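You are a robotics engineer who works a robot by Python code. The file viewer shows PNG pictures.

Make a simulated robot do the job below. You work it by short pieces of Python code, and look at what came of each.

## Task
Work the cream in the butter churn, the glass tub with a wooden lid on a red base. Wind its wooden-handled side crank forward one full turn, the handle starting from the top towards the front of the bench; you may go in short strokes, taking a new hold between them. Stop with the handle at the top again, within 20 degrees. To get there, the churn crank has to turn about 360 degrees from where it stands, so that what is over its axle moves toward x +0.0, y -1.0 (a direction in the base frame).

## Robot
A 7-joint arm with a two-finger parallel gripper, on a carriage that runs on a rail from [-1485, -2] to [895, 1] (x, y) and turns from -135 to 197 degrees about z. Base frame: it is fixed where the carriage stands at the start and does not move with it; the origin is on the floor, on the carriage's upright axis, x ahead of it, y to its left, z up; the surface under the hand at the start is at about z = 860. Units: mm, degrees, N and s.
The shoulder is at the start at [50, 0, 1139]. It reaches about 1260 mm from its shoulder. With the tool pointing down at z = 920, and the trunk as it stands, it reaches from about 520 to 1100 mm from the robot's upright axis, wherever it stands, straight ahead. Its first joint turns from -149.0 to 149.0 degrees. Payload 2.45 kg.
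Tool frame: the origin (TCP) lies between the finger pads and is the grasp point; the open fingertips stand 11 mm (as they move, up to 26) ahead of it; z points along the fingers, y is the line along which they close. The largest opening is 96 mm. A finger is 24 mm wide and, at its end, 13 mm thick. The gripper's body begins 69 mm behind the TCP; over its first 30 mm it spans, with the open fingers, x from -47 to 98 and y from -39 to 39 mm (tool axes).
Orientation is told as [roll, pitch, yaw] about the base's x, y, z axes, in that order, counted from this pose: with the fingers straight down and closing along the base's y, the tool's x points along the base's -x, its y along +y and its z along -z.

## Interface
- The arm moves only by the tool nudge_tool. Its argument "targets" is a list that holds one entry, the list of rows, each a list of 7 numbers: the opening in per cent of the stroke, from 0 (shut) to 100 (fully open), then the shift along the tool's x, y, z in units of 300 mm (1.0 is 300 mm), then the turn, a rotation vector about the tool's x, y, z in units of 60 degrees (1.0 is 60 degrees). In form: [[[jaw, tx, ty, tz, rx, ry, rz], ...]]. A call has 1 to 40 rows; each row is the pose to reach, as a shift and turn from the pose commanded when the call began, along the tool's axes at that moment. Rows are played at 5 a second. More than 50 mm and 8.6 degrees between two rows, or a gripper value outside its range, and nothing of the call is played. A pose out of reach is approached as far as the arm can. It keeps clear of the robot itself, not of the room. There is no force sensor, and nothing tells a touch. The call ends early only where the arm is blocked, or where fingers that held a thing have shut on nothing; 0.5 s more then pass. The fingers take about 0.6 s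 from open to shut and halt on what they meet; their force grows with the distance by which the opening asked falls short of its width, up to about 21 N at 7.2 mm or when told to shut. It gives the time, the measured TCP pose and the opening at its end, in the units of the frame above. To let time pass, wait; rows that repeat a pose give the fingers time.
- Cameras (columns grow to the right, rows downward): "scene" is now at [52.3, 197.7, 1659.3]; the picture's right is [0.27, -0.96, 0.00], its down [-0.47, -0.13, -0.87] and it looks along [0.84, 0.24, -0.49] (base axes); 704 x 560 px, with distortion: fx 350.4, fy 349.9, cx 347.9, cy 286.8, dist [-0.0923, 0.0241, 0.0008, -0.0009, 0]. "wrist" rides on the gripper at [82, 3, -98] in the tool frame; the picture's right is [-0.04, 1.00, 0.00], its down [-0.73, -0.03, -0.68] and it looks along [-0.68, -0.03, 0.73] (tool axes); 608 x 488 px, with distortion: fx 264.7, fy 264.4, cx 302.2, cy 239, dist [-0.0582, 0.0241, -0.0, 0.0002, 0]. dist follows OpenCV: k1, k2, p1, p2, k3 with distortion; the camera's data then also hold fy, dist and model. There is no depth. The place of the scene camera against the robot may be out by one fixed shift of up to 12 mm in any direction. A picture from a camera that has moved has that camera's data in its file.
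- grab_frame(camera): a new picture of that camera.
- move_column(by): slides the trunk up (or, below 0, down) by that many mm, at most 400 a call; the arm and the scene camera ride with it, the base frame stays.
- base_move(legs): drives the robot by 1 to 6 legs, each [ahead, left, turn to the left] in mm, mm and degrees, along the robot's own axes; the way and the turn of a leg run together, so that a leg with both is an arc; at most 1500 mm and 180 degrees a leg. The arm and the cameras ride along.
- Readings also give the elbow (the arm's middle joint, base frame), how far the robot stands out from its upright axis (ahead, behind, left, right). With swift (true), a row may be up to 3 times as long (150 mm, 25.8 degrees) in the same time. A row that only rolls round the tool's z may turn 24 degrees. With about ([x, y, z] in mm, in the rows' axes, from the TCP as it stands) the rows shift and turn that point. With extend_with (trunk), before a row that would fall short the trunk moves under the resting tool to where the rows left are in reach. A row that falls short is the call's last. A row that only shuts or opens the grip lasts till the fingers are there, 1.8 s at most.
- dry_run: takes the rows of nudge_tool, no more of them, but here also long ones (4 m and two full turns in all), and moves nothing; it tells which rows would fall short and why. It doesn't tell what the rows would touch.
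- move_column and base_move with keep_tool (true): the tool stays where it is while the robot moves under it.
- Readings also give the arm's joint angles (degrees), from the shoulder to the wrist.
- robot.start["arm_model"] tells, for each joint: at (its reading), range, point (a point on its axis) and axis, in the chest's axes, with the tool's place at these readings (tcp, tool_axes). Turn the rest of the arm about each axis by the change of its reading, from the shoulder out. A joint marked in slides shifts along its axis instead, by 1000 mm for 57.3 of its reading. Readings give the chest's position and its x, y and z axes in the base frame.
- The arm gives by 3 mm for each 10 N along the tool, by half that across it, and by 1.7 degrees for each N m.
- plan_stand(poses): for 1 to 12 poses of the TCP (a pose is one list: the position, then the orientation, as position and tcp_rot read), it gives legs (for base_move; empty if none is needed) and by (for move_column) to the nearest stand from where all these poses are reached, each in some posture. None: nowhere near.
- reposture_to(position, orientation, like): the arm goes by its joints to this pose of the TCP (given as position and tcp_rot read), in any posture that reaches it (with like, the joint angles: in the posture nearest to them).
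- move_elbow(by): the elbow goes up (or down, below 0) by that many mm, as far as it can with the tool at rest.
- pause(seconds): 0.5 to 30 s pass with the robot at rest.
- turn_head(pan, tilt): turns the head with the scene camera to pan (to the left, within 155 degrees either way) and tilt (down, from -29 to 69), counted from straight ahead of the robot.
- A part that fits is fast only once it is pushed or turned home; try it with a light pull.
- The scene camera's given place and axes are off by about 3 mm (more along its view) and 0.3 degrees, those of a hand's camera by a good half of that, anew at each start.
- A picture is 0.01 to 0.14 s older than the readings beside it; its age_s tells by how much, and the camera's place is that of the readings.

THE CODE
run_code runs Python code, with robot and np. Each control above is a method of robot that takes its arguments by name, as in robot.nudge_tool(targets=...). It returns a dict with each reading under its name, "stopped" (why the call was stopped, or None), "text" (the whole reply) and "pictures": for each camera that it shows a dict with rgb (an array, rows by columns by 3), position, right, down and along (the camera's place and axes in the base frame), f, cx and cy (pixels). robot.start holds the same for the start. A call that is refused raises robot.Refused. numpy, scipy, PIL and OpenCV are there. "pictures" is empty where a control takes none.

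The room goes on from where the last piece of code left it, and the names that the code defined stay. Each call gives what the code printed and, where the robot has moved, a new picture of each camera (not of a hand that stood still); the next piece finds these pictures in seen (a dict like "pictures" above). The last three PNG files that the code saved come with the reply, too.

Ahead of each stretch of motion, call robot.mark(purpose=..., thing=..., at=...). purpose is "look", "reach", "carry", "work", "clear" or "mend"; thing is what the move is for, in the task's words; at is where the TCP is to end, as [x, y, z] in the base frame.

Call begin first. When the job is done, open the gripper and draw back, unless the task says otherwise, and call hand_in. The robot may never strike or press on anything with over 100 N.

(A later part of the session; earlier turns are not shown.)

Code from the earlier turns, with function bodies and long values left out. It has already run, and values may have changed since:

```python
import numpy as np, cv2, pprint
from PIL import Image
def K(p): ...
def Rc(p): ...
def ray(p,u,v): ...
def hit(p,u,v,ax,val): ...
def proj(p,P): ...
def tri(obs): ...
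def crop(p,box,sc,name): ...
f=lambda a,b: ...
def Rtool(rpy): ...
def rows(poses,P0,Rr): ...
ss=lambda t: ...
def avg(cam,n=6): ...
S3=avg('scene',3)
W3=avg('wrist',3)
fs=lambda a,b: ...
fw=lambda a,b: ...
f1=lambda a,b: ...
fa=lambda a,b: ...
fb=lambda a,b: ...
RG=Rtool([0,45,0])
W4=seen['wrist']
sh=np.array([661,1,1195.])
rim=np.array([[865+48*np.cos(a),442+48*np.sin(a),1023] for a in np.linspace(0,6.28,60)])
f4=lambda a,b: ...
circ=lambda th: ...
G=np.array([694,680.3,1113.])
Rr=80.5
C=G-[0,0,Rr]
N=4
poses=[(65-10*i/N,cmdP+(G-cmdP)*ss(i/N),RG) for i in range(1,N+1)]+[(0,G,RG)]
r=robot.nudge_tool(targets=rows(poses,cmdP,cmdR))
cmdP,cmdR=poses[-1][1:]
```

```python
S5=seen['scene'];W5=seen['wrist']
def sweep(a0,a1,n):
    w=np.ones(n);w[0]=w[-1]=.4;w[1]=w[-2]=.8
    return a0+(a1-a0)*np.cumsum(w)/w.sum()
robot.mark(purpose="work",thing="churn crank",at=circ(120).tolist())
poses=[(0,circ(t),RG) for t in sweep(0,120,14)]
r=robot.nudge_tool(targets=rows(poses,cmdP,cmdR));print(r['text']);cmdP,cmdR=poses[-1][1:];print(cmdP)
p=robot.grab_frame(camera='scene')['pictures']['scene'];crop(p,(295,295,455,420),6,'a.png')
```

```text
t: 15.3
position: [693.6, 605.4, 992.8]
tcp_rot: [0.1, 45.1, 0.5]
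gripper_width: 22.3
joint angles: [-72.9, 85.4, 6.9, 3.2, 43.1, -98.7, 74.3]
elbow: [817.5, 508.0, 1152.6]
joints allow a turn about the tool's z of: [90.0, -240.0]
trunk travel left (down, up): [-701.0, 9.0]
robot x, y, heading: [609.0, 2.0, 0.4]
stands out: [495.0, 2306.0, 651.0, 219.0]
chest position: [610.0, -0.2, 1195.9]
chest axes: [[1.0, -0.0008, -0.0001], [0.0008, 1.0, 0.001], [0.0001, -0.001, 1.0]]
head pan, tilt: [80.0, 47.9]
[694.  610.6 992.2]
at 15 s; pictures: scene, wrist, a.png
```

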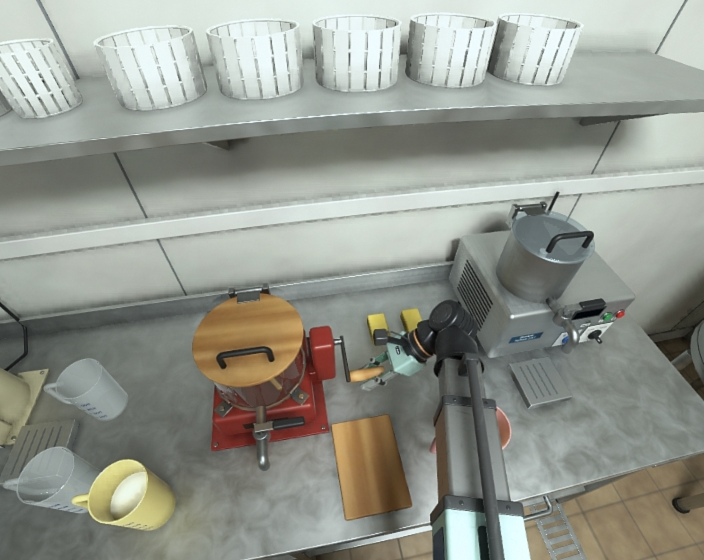

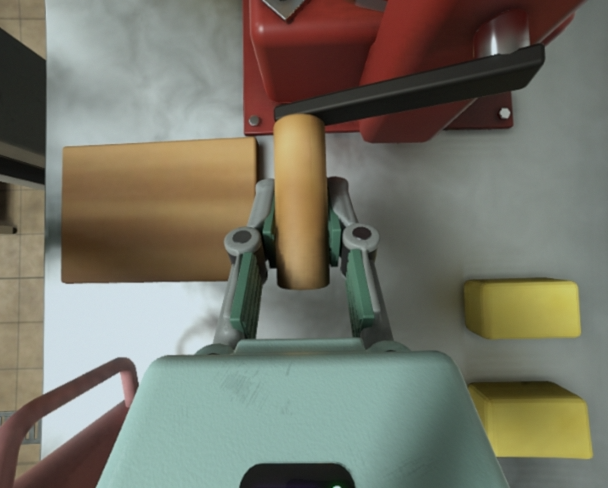

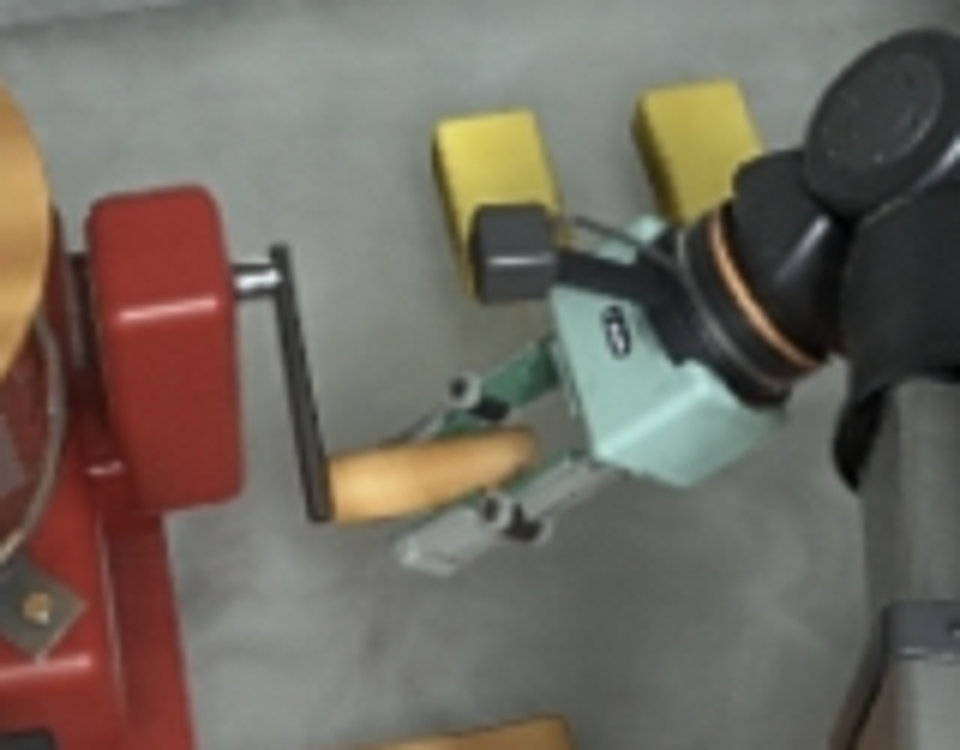

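```python
S6=seen['scene'];W6=seen['wrist']
a=Image.fromarray(W5['rgb']).crop((220,95,390,305)).resize((850,1050),Image.BICUBIC)
b=Image.fromarray(W6['rgb']).crop((220,95,390,305)).resize((850,1050),Image.BICUBIC)
a.save('a.png');b.save('b.png');crop(W6,(440,0,570,110),8,'c.png')
print(W5['position'],W6['position'],S6['position'])
```

```text
[ 706.1  684.7 1240.8] [ 705.8  609.8 1118.5] [ 580.7  254.9 1685.3]
at 15 s; pictures: a.png, b.png, c.png
```

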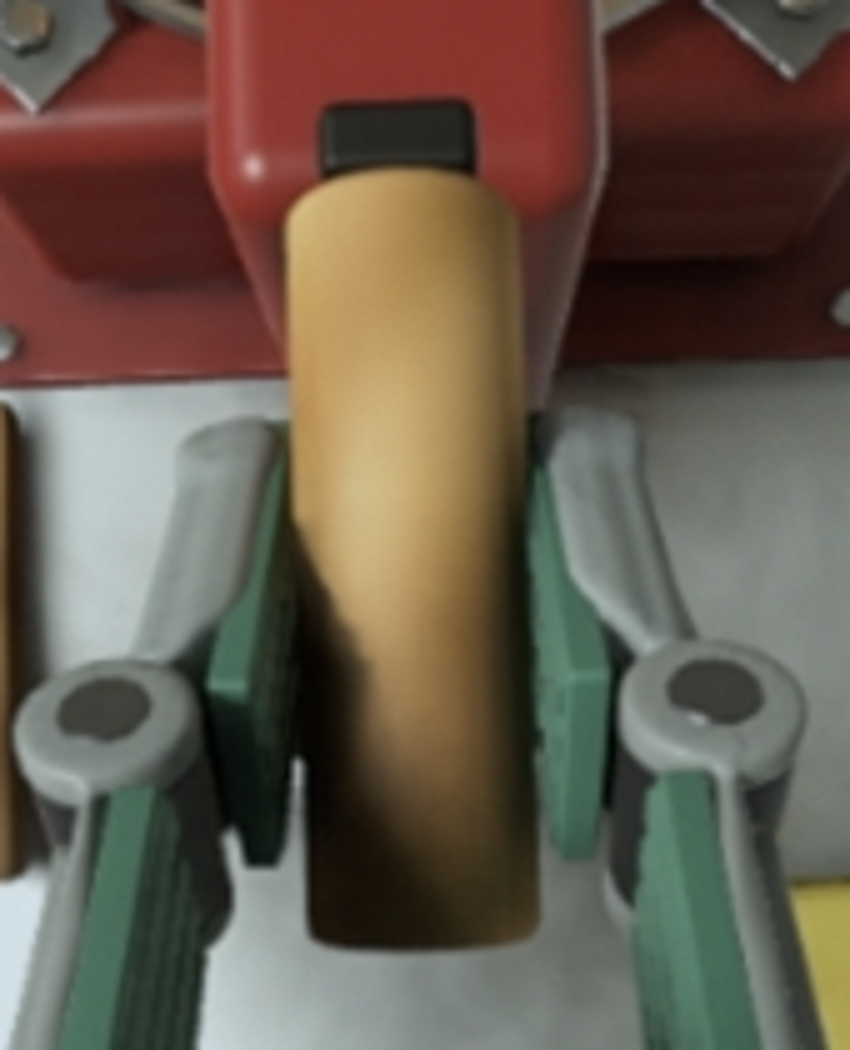

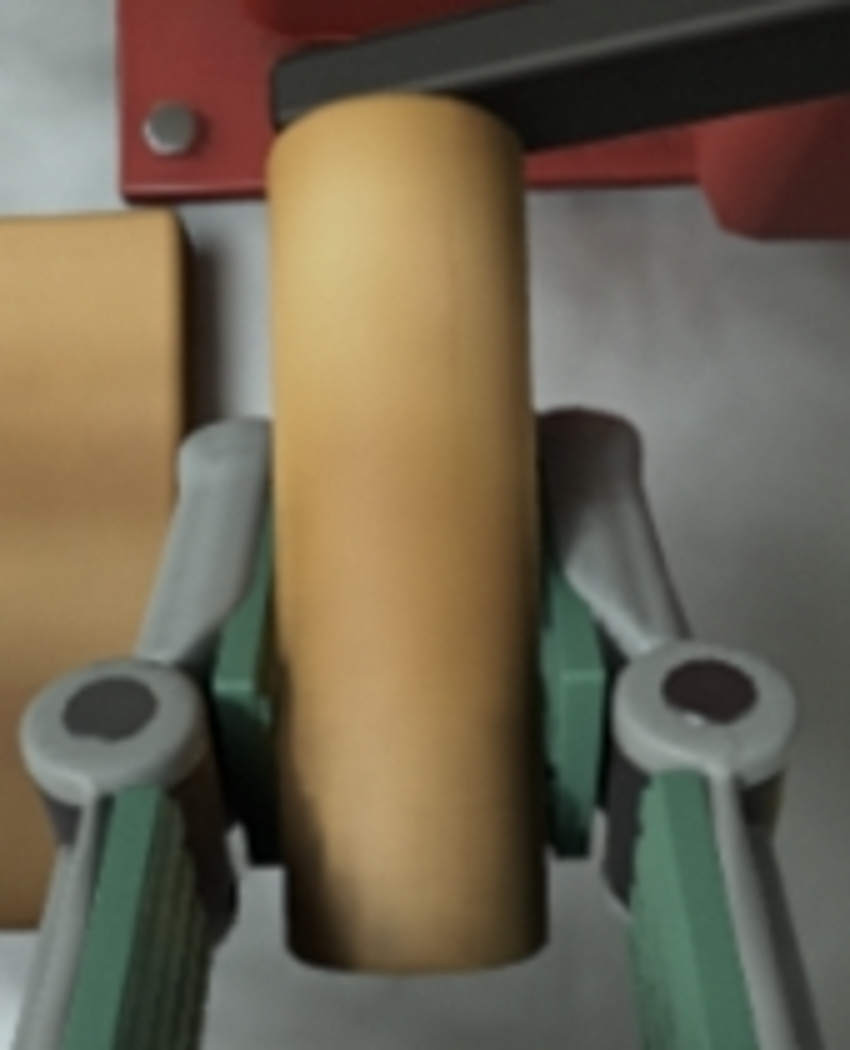

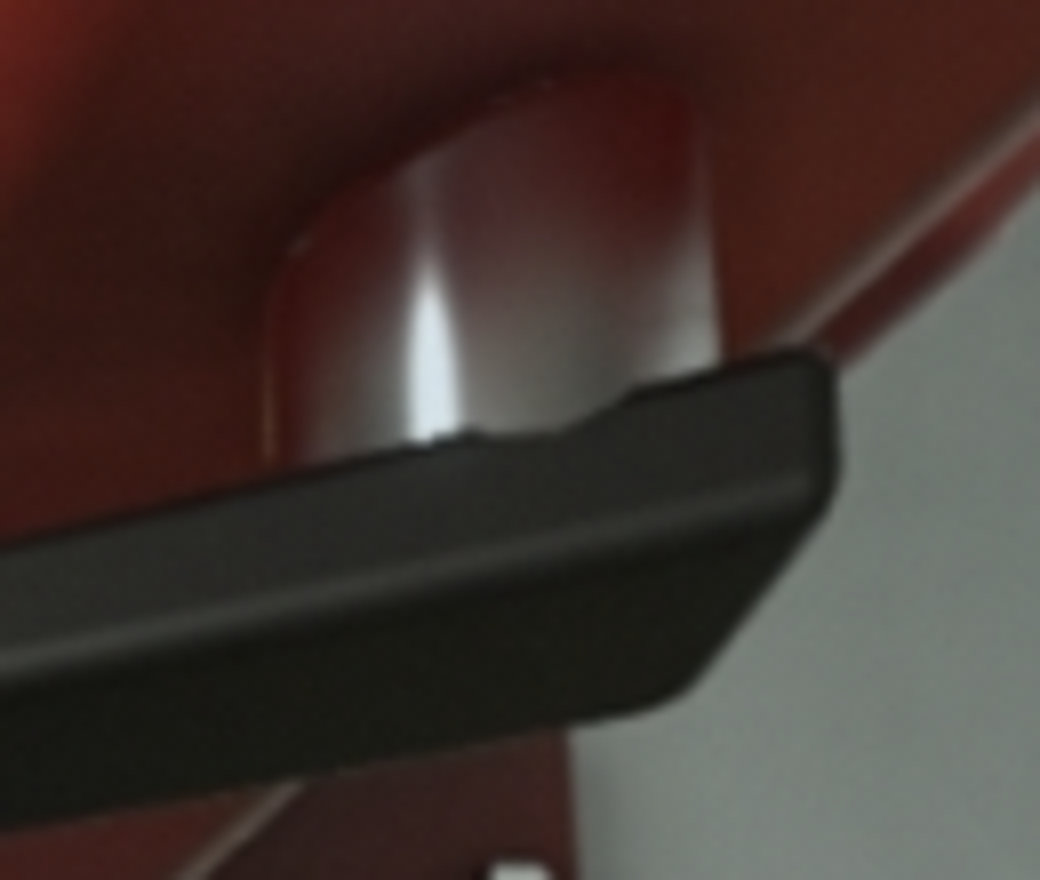

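```python
f5=lambda a,b:(220+a/5-.5,95+b/5-.5);f6=lambda a,b:(440+a/8-.5,b/8-.5)
def yz(p,e1,e2):
    an=[np.arctan2(ray(p,*e)[1][1],-ray(p,*e)[1][2]) for e in (e1,e2)]
    return np.mean(an),abs(an[1]-an[0])/2
for nm,p,e1,e2 in (('W3',W3,fw(354,980),fw(578,975)),('W4',W4,f4(264,960),f4(524,955)),('W5',W5,f5(307,900),f5(540,895)),('W6',W6,f5(286,920),f5(548,915))):
    m,h=yz(p,e1,e2)
    for rad in (11,11.5,12):
        d=rad/np.sin(h);print(nm,rad,round(p['position'][1]+d*np.sin(m),1),round(p['position'][2]-d*np.cos(m),1),end=' | ')
    print()
m,h=yz(W6,f6(268,400),f6(720,350))
for y in (679,680,681,682):
    d=(y-W6['position'][1])/np.sin(m);print('axle',y,W6['position'][2]-d*np.cos(m),d*np.sin(h))
print(tri([(S6,295+330/6-.5,295+490/6-.5),(W6,*f5(396,150))]))
```

```text
W3 11 678.0 1122.6 | W3 11.5 678.7 1113.3 | W3 12 679.5 1103.9 | 
W4 11 681.0 1117.8 | W4 11.5 680.9 1110.7 | W4 12 680.9 1103.6 | 
W5 11 681.7 1115.0 | W5 11.5 681.6 1109.3 | W5 12 681.4 1103.6 | 
W6 11 607.2 1006.5 | W6 11.5 607.1 1001.4 | W6 12 607.0 996.3 | 
axle 679 1029.755728088249 7.703926627241556
axle 680 1028.4732964132236 7.815255046710365
axle 681 1027.1908647381983 7.926583466179173
axle 682 1025.908433063173 8.037911885647981
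(array([ 647.5,  607.7, 1000.4]), [1.0740917013415685, 1.0740917013414129])
at 15 s; pictures: none, as the robot has not moved
```

```python
from scipy.interpolate import PchipInterpolator as PI
sf=PI([110.6,130,200,235,270,310,360],[9.6,10.3,5,3.5,-3.5,-10.5,-7])
lf=PI([110.6,160,235,270,305,360],[4.5,2,2,0,-2,-2])
def path(th):
    a=np.radians(th);return np.array([694,681-80*np.sin(a)+lf(th),1030+80*np.cos(a)-sf(th)])
print(path(110.6),cmdP)
robot.mark(purpose="work",thing="churn crank",at=path(360).tolist())
poses=[(0,path(t),RG) for t in sweep(110.6,360,28)]
r=robot.nudge_tool(targets=rows(poses,cmdP,cmdR));print(r['text']);cmdP,cmdR=poses[-1][1:];print(cmdP)
p=robot.grab_frame(camera='scene')['pictures']['scene'];crop(p,(295,295,395,395),10,'a.png')
```

```text
[694.  610.6 992.3] [694.  610.6 992.2]
t: 21.5
position: [694.0, 681.9, 1118.6]
tcp_rot: [1.0, 45.2, 0.4]
gripper_width: 23.9
joint angles: [-74.6, 96.1, 8.7, 5.4, 45.2, -104.5, 83.2]
elbow: [820.5, 584.8, 1262.1]
joints allow a turn about the tool's z of: [80.0, -250.0]
trunk travel left (down, up): [-701.0, 9.0]
robot x, y, heading: [609.0, 2.0, 0.4]
stands out: [495.0, 2305.0, 720.0, 219.0]
chest position: [610.6, 1.2, 1196.7]
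chest axes: [[1.0, -0.0007, 0.0], [0.0007, 1.0, -0.0003], [0.0, 0.0003, 1.0]]
head pan, tilt: [80.0, 47.9]
[ 694.  679. 1117.]
at 22 s; pictures: scene, wrist, a.png
```

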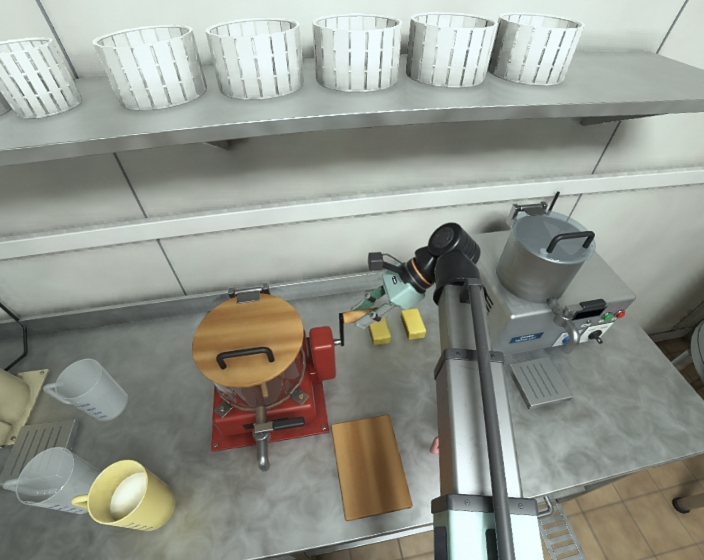

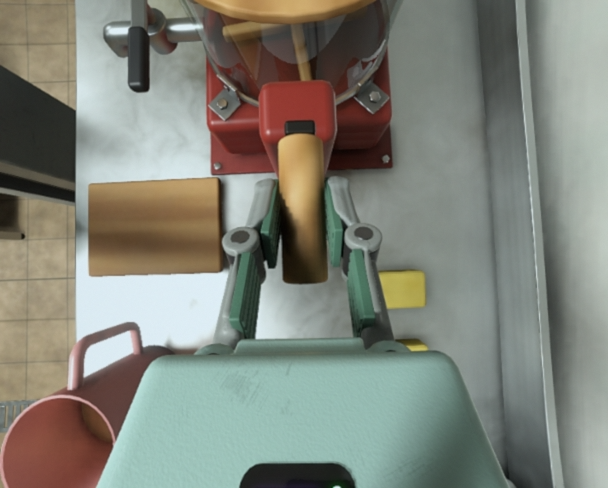

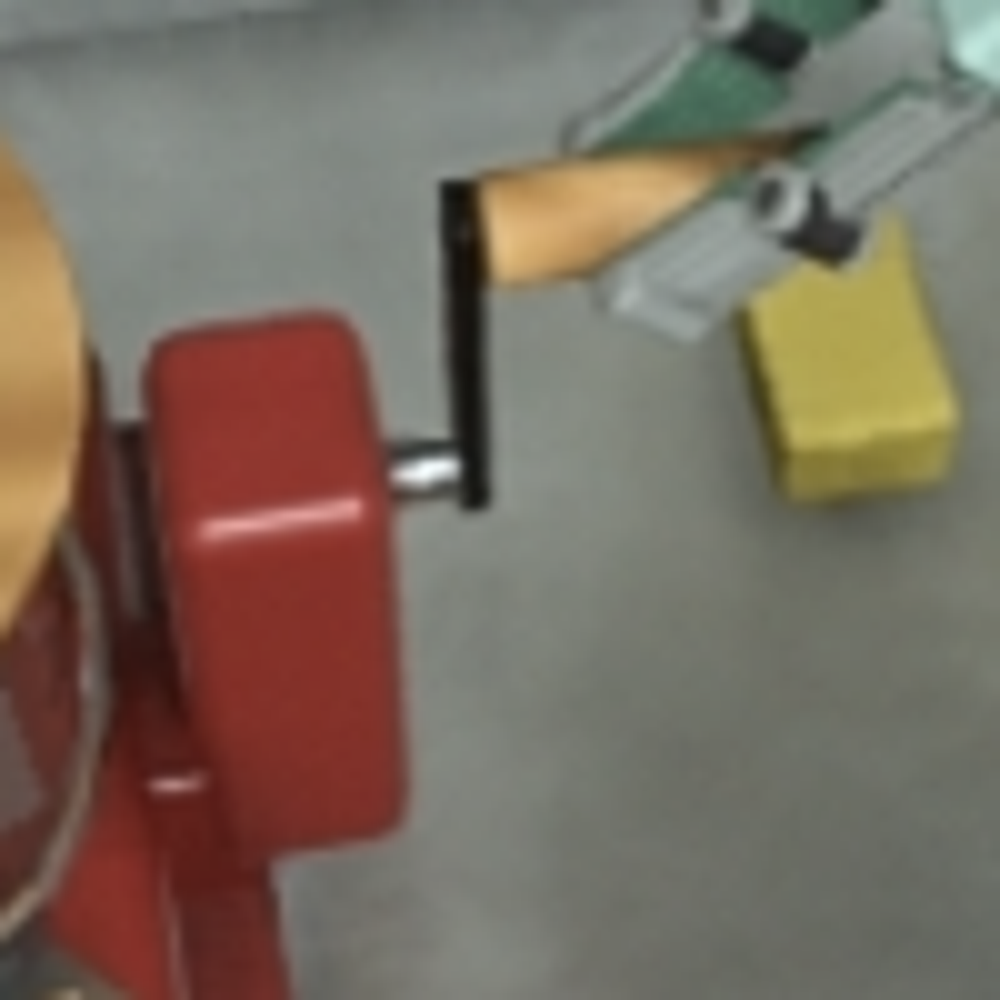

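```python
goal=cmdP-RG[:,2]*115
robot.mark(purpose="clear",thing="wooden handle of the churn crank",at=goal.tolist())
N=6;poses=[(60,cmdP,RG)]+[(min(100,60+14*i),cmdP+(goal-cmdP)*ss(i/N),RG) for i in range(1,N+1)]
T=rows(poses,cmdP,cmdR);dr=robot.dry_run(targets=T);print(dr['text'])
if 'would fall short' not in dr['text']:
    r=robot.nudge_tool(targets=T);print(r['text']);cmdP,cmdR=poses[-1][1:]
    import time;time.sleep(2)
    p=robot.grab_frame(camera='scene')['pictures']['scene'];crop(p,(295,295,395,395),10,'a.png')
    Image.fromarray(np.vstack([S3['rgb'][280:530,170:480],p['rgb'][280:530,170:480]])).resize((744,1200),Image.BICUBIC).save('b.png')
```

```text
every row is in reach
t: 24.0
position: [774.3, 678.5, 1198.3]
tcp_rot: [0.1, 44.8, 0.3]
gripper_width: 96.1
joint angles: [-68.6, 102.1, 9.8, 6.6, 45.7, -113.7, 83.2]
elbow: [891.4, 589.5, 1330.2]
joints allow a turn about the tool's z of: [80.0, -250.0]
trunk travel left (down, up): [-701.0, 9.0]
robot x, y, heading: [609.0, 2.0, 0.4]
stands out: [495.0, 2305.0, 748.0, 218.0]
chest position: [610.5, 0.9, 1196.7]
chest axes: [[1.0, -0.0008, 0.0], [0.0008, 1.0, 0.0], [0.0, 0.0, 1.0]]
head pan, tilt: [80.0, 47.9]
at 24 s; pictures: scene, wrist, a.png, b.png
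```

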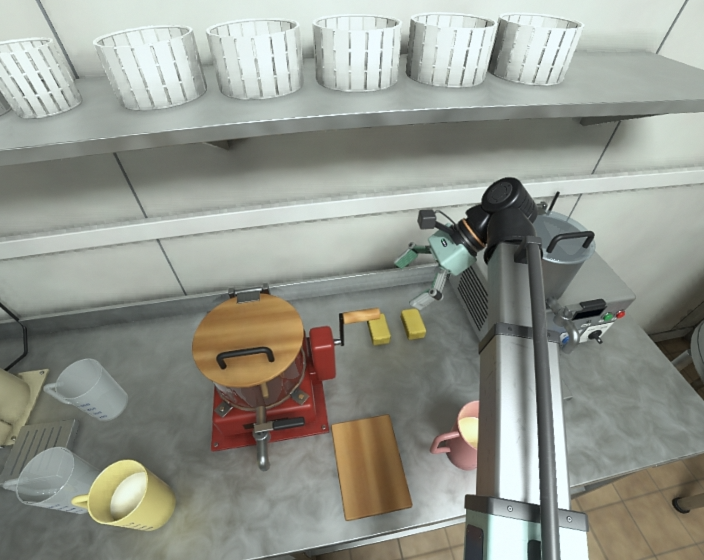

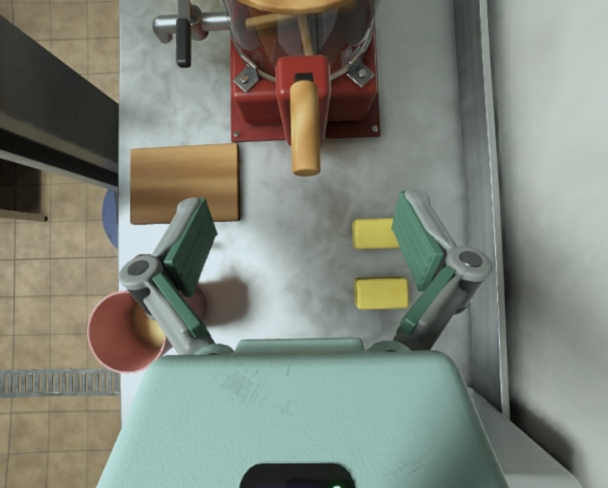

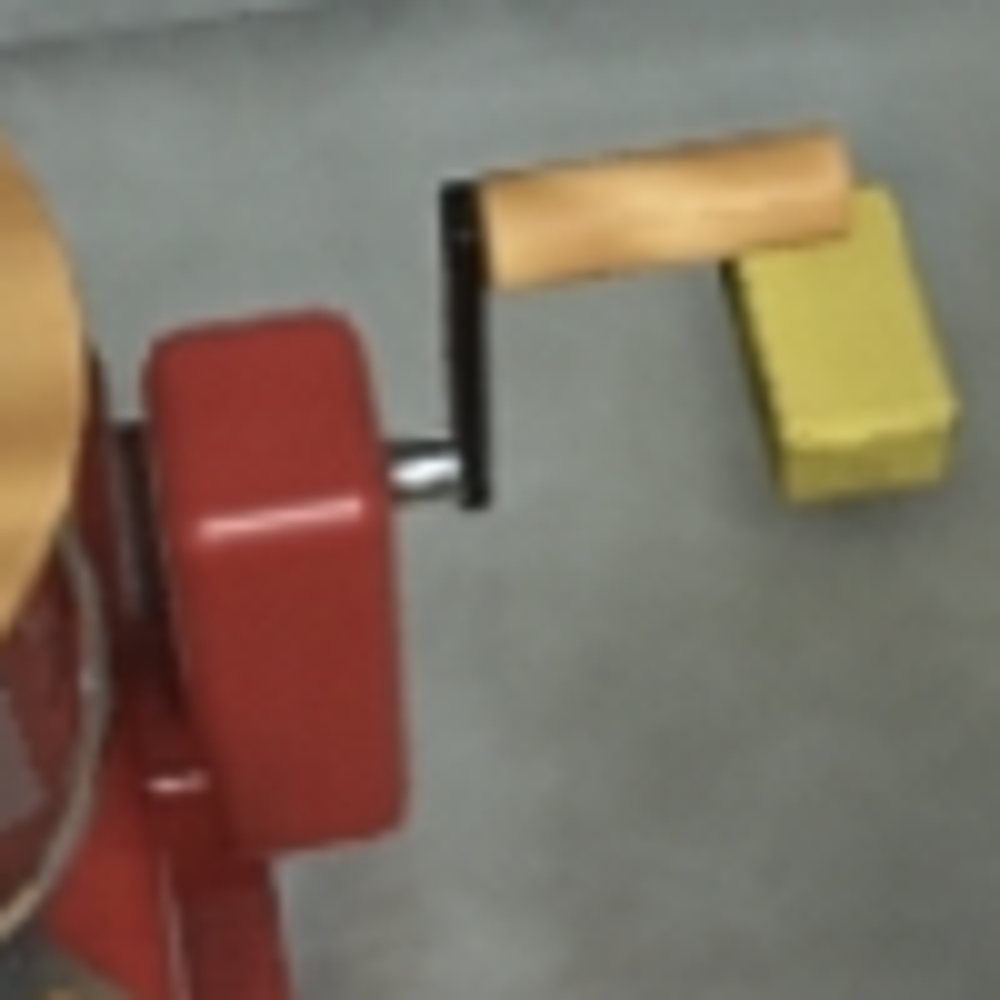

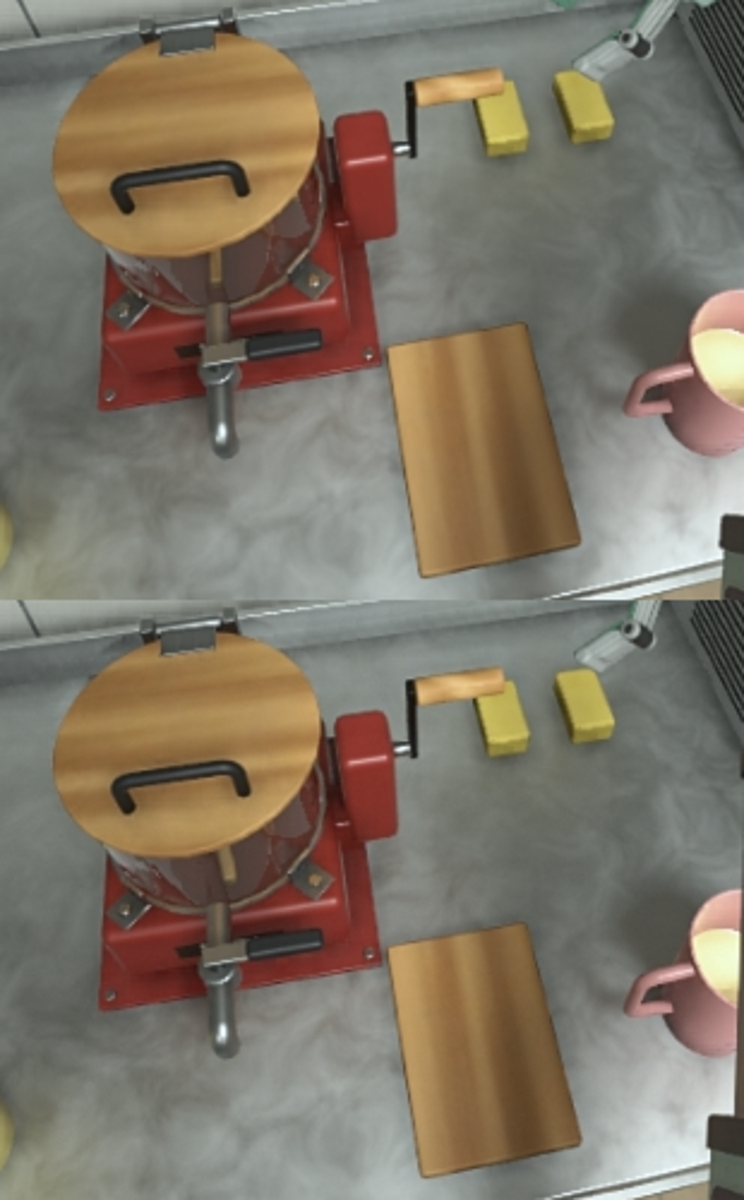

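Request:
hand_in()

```text
Handed in.
```

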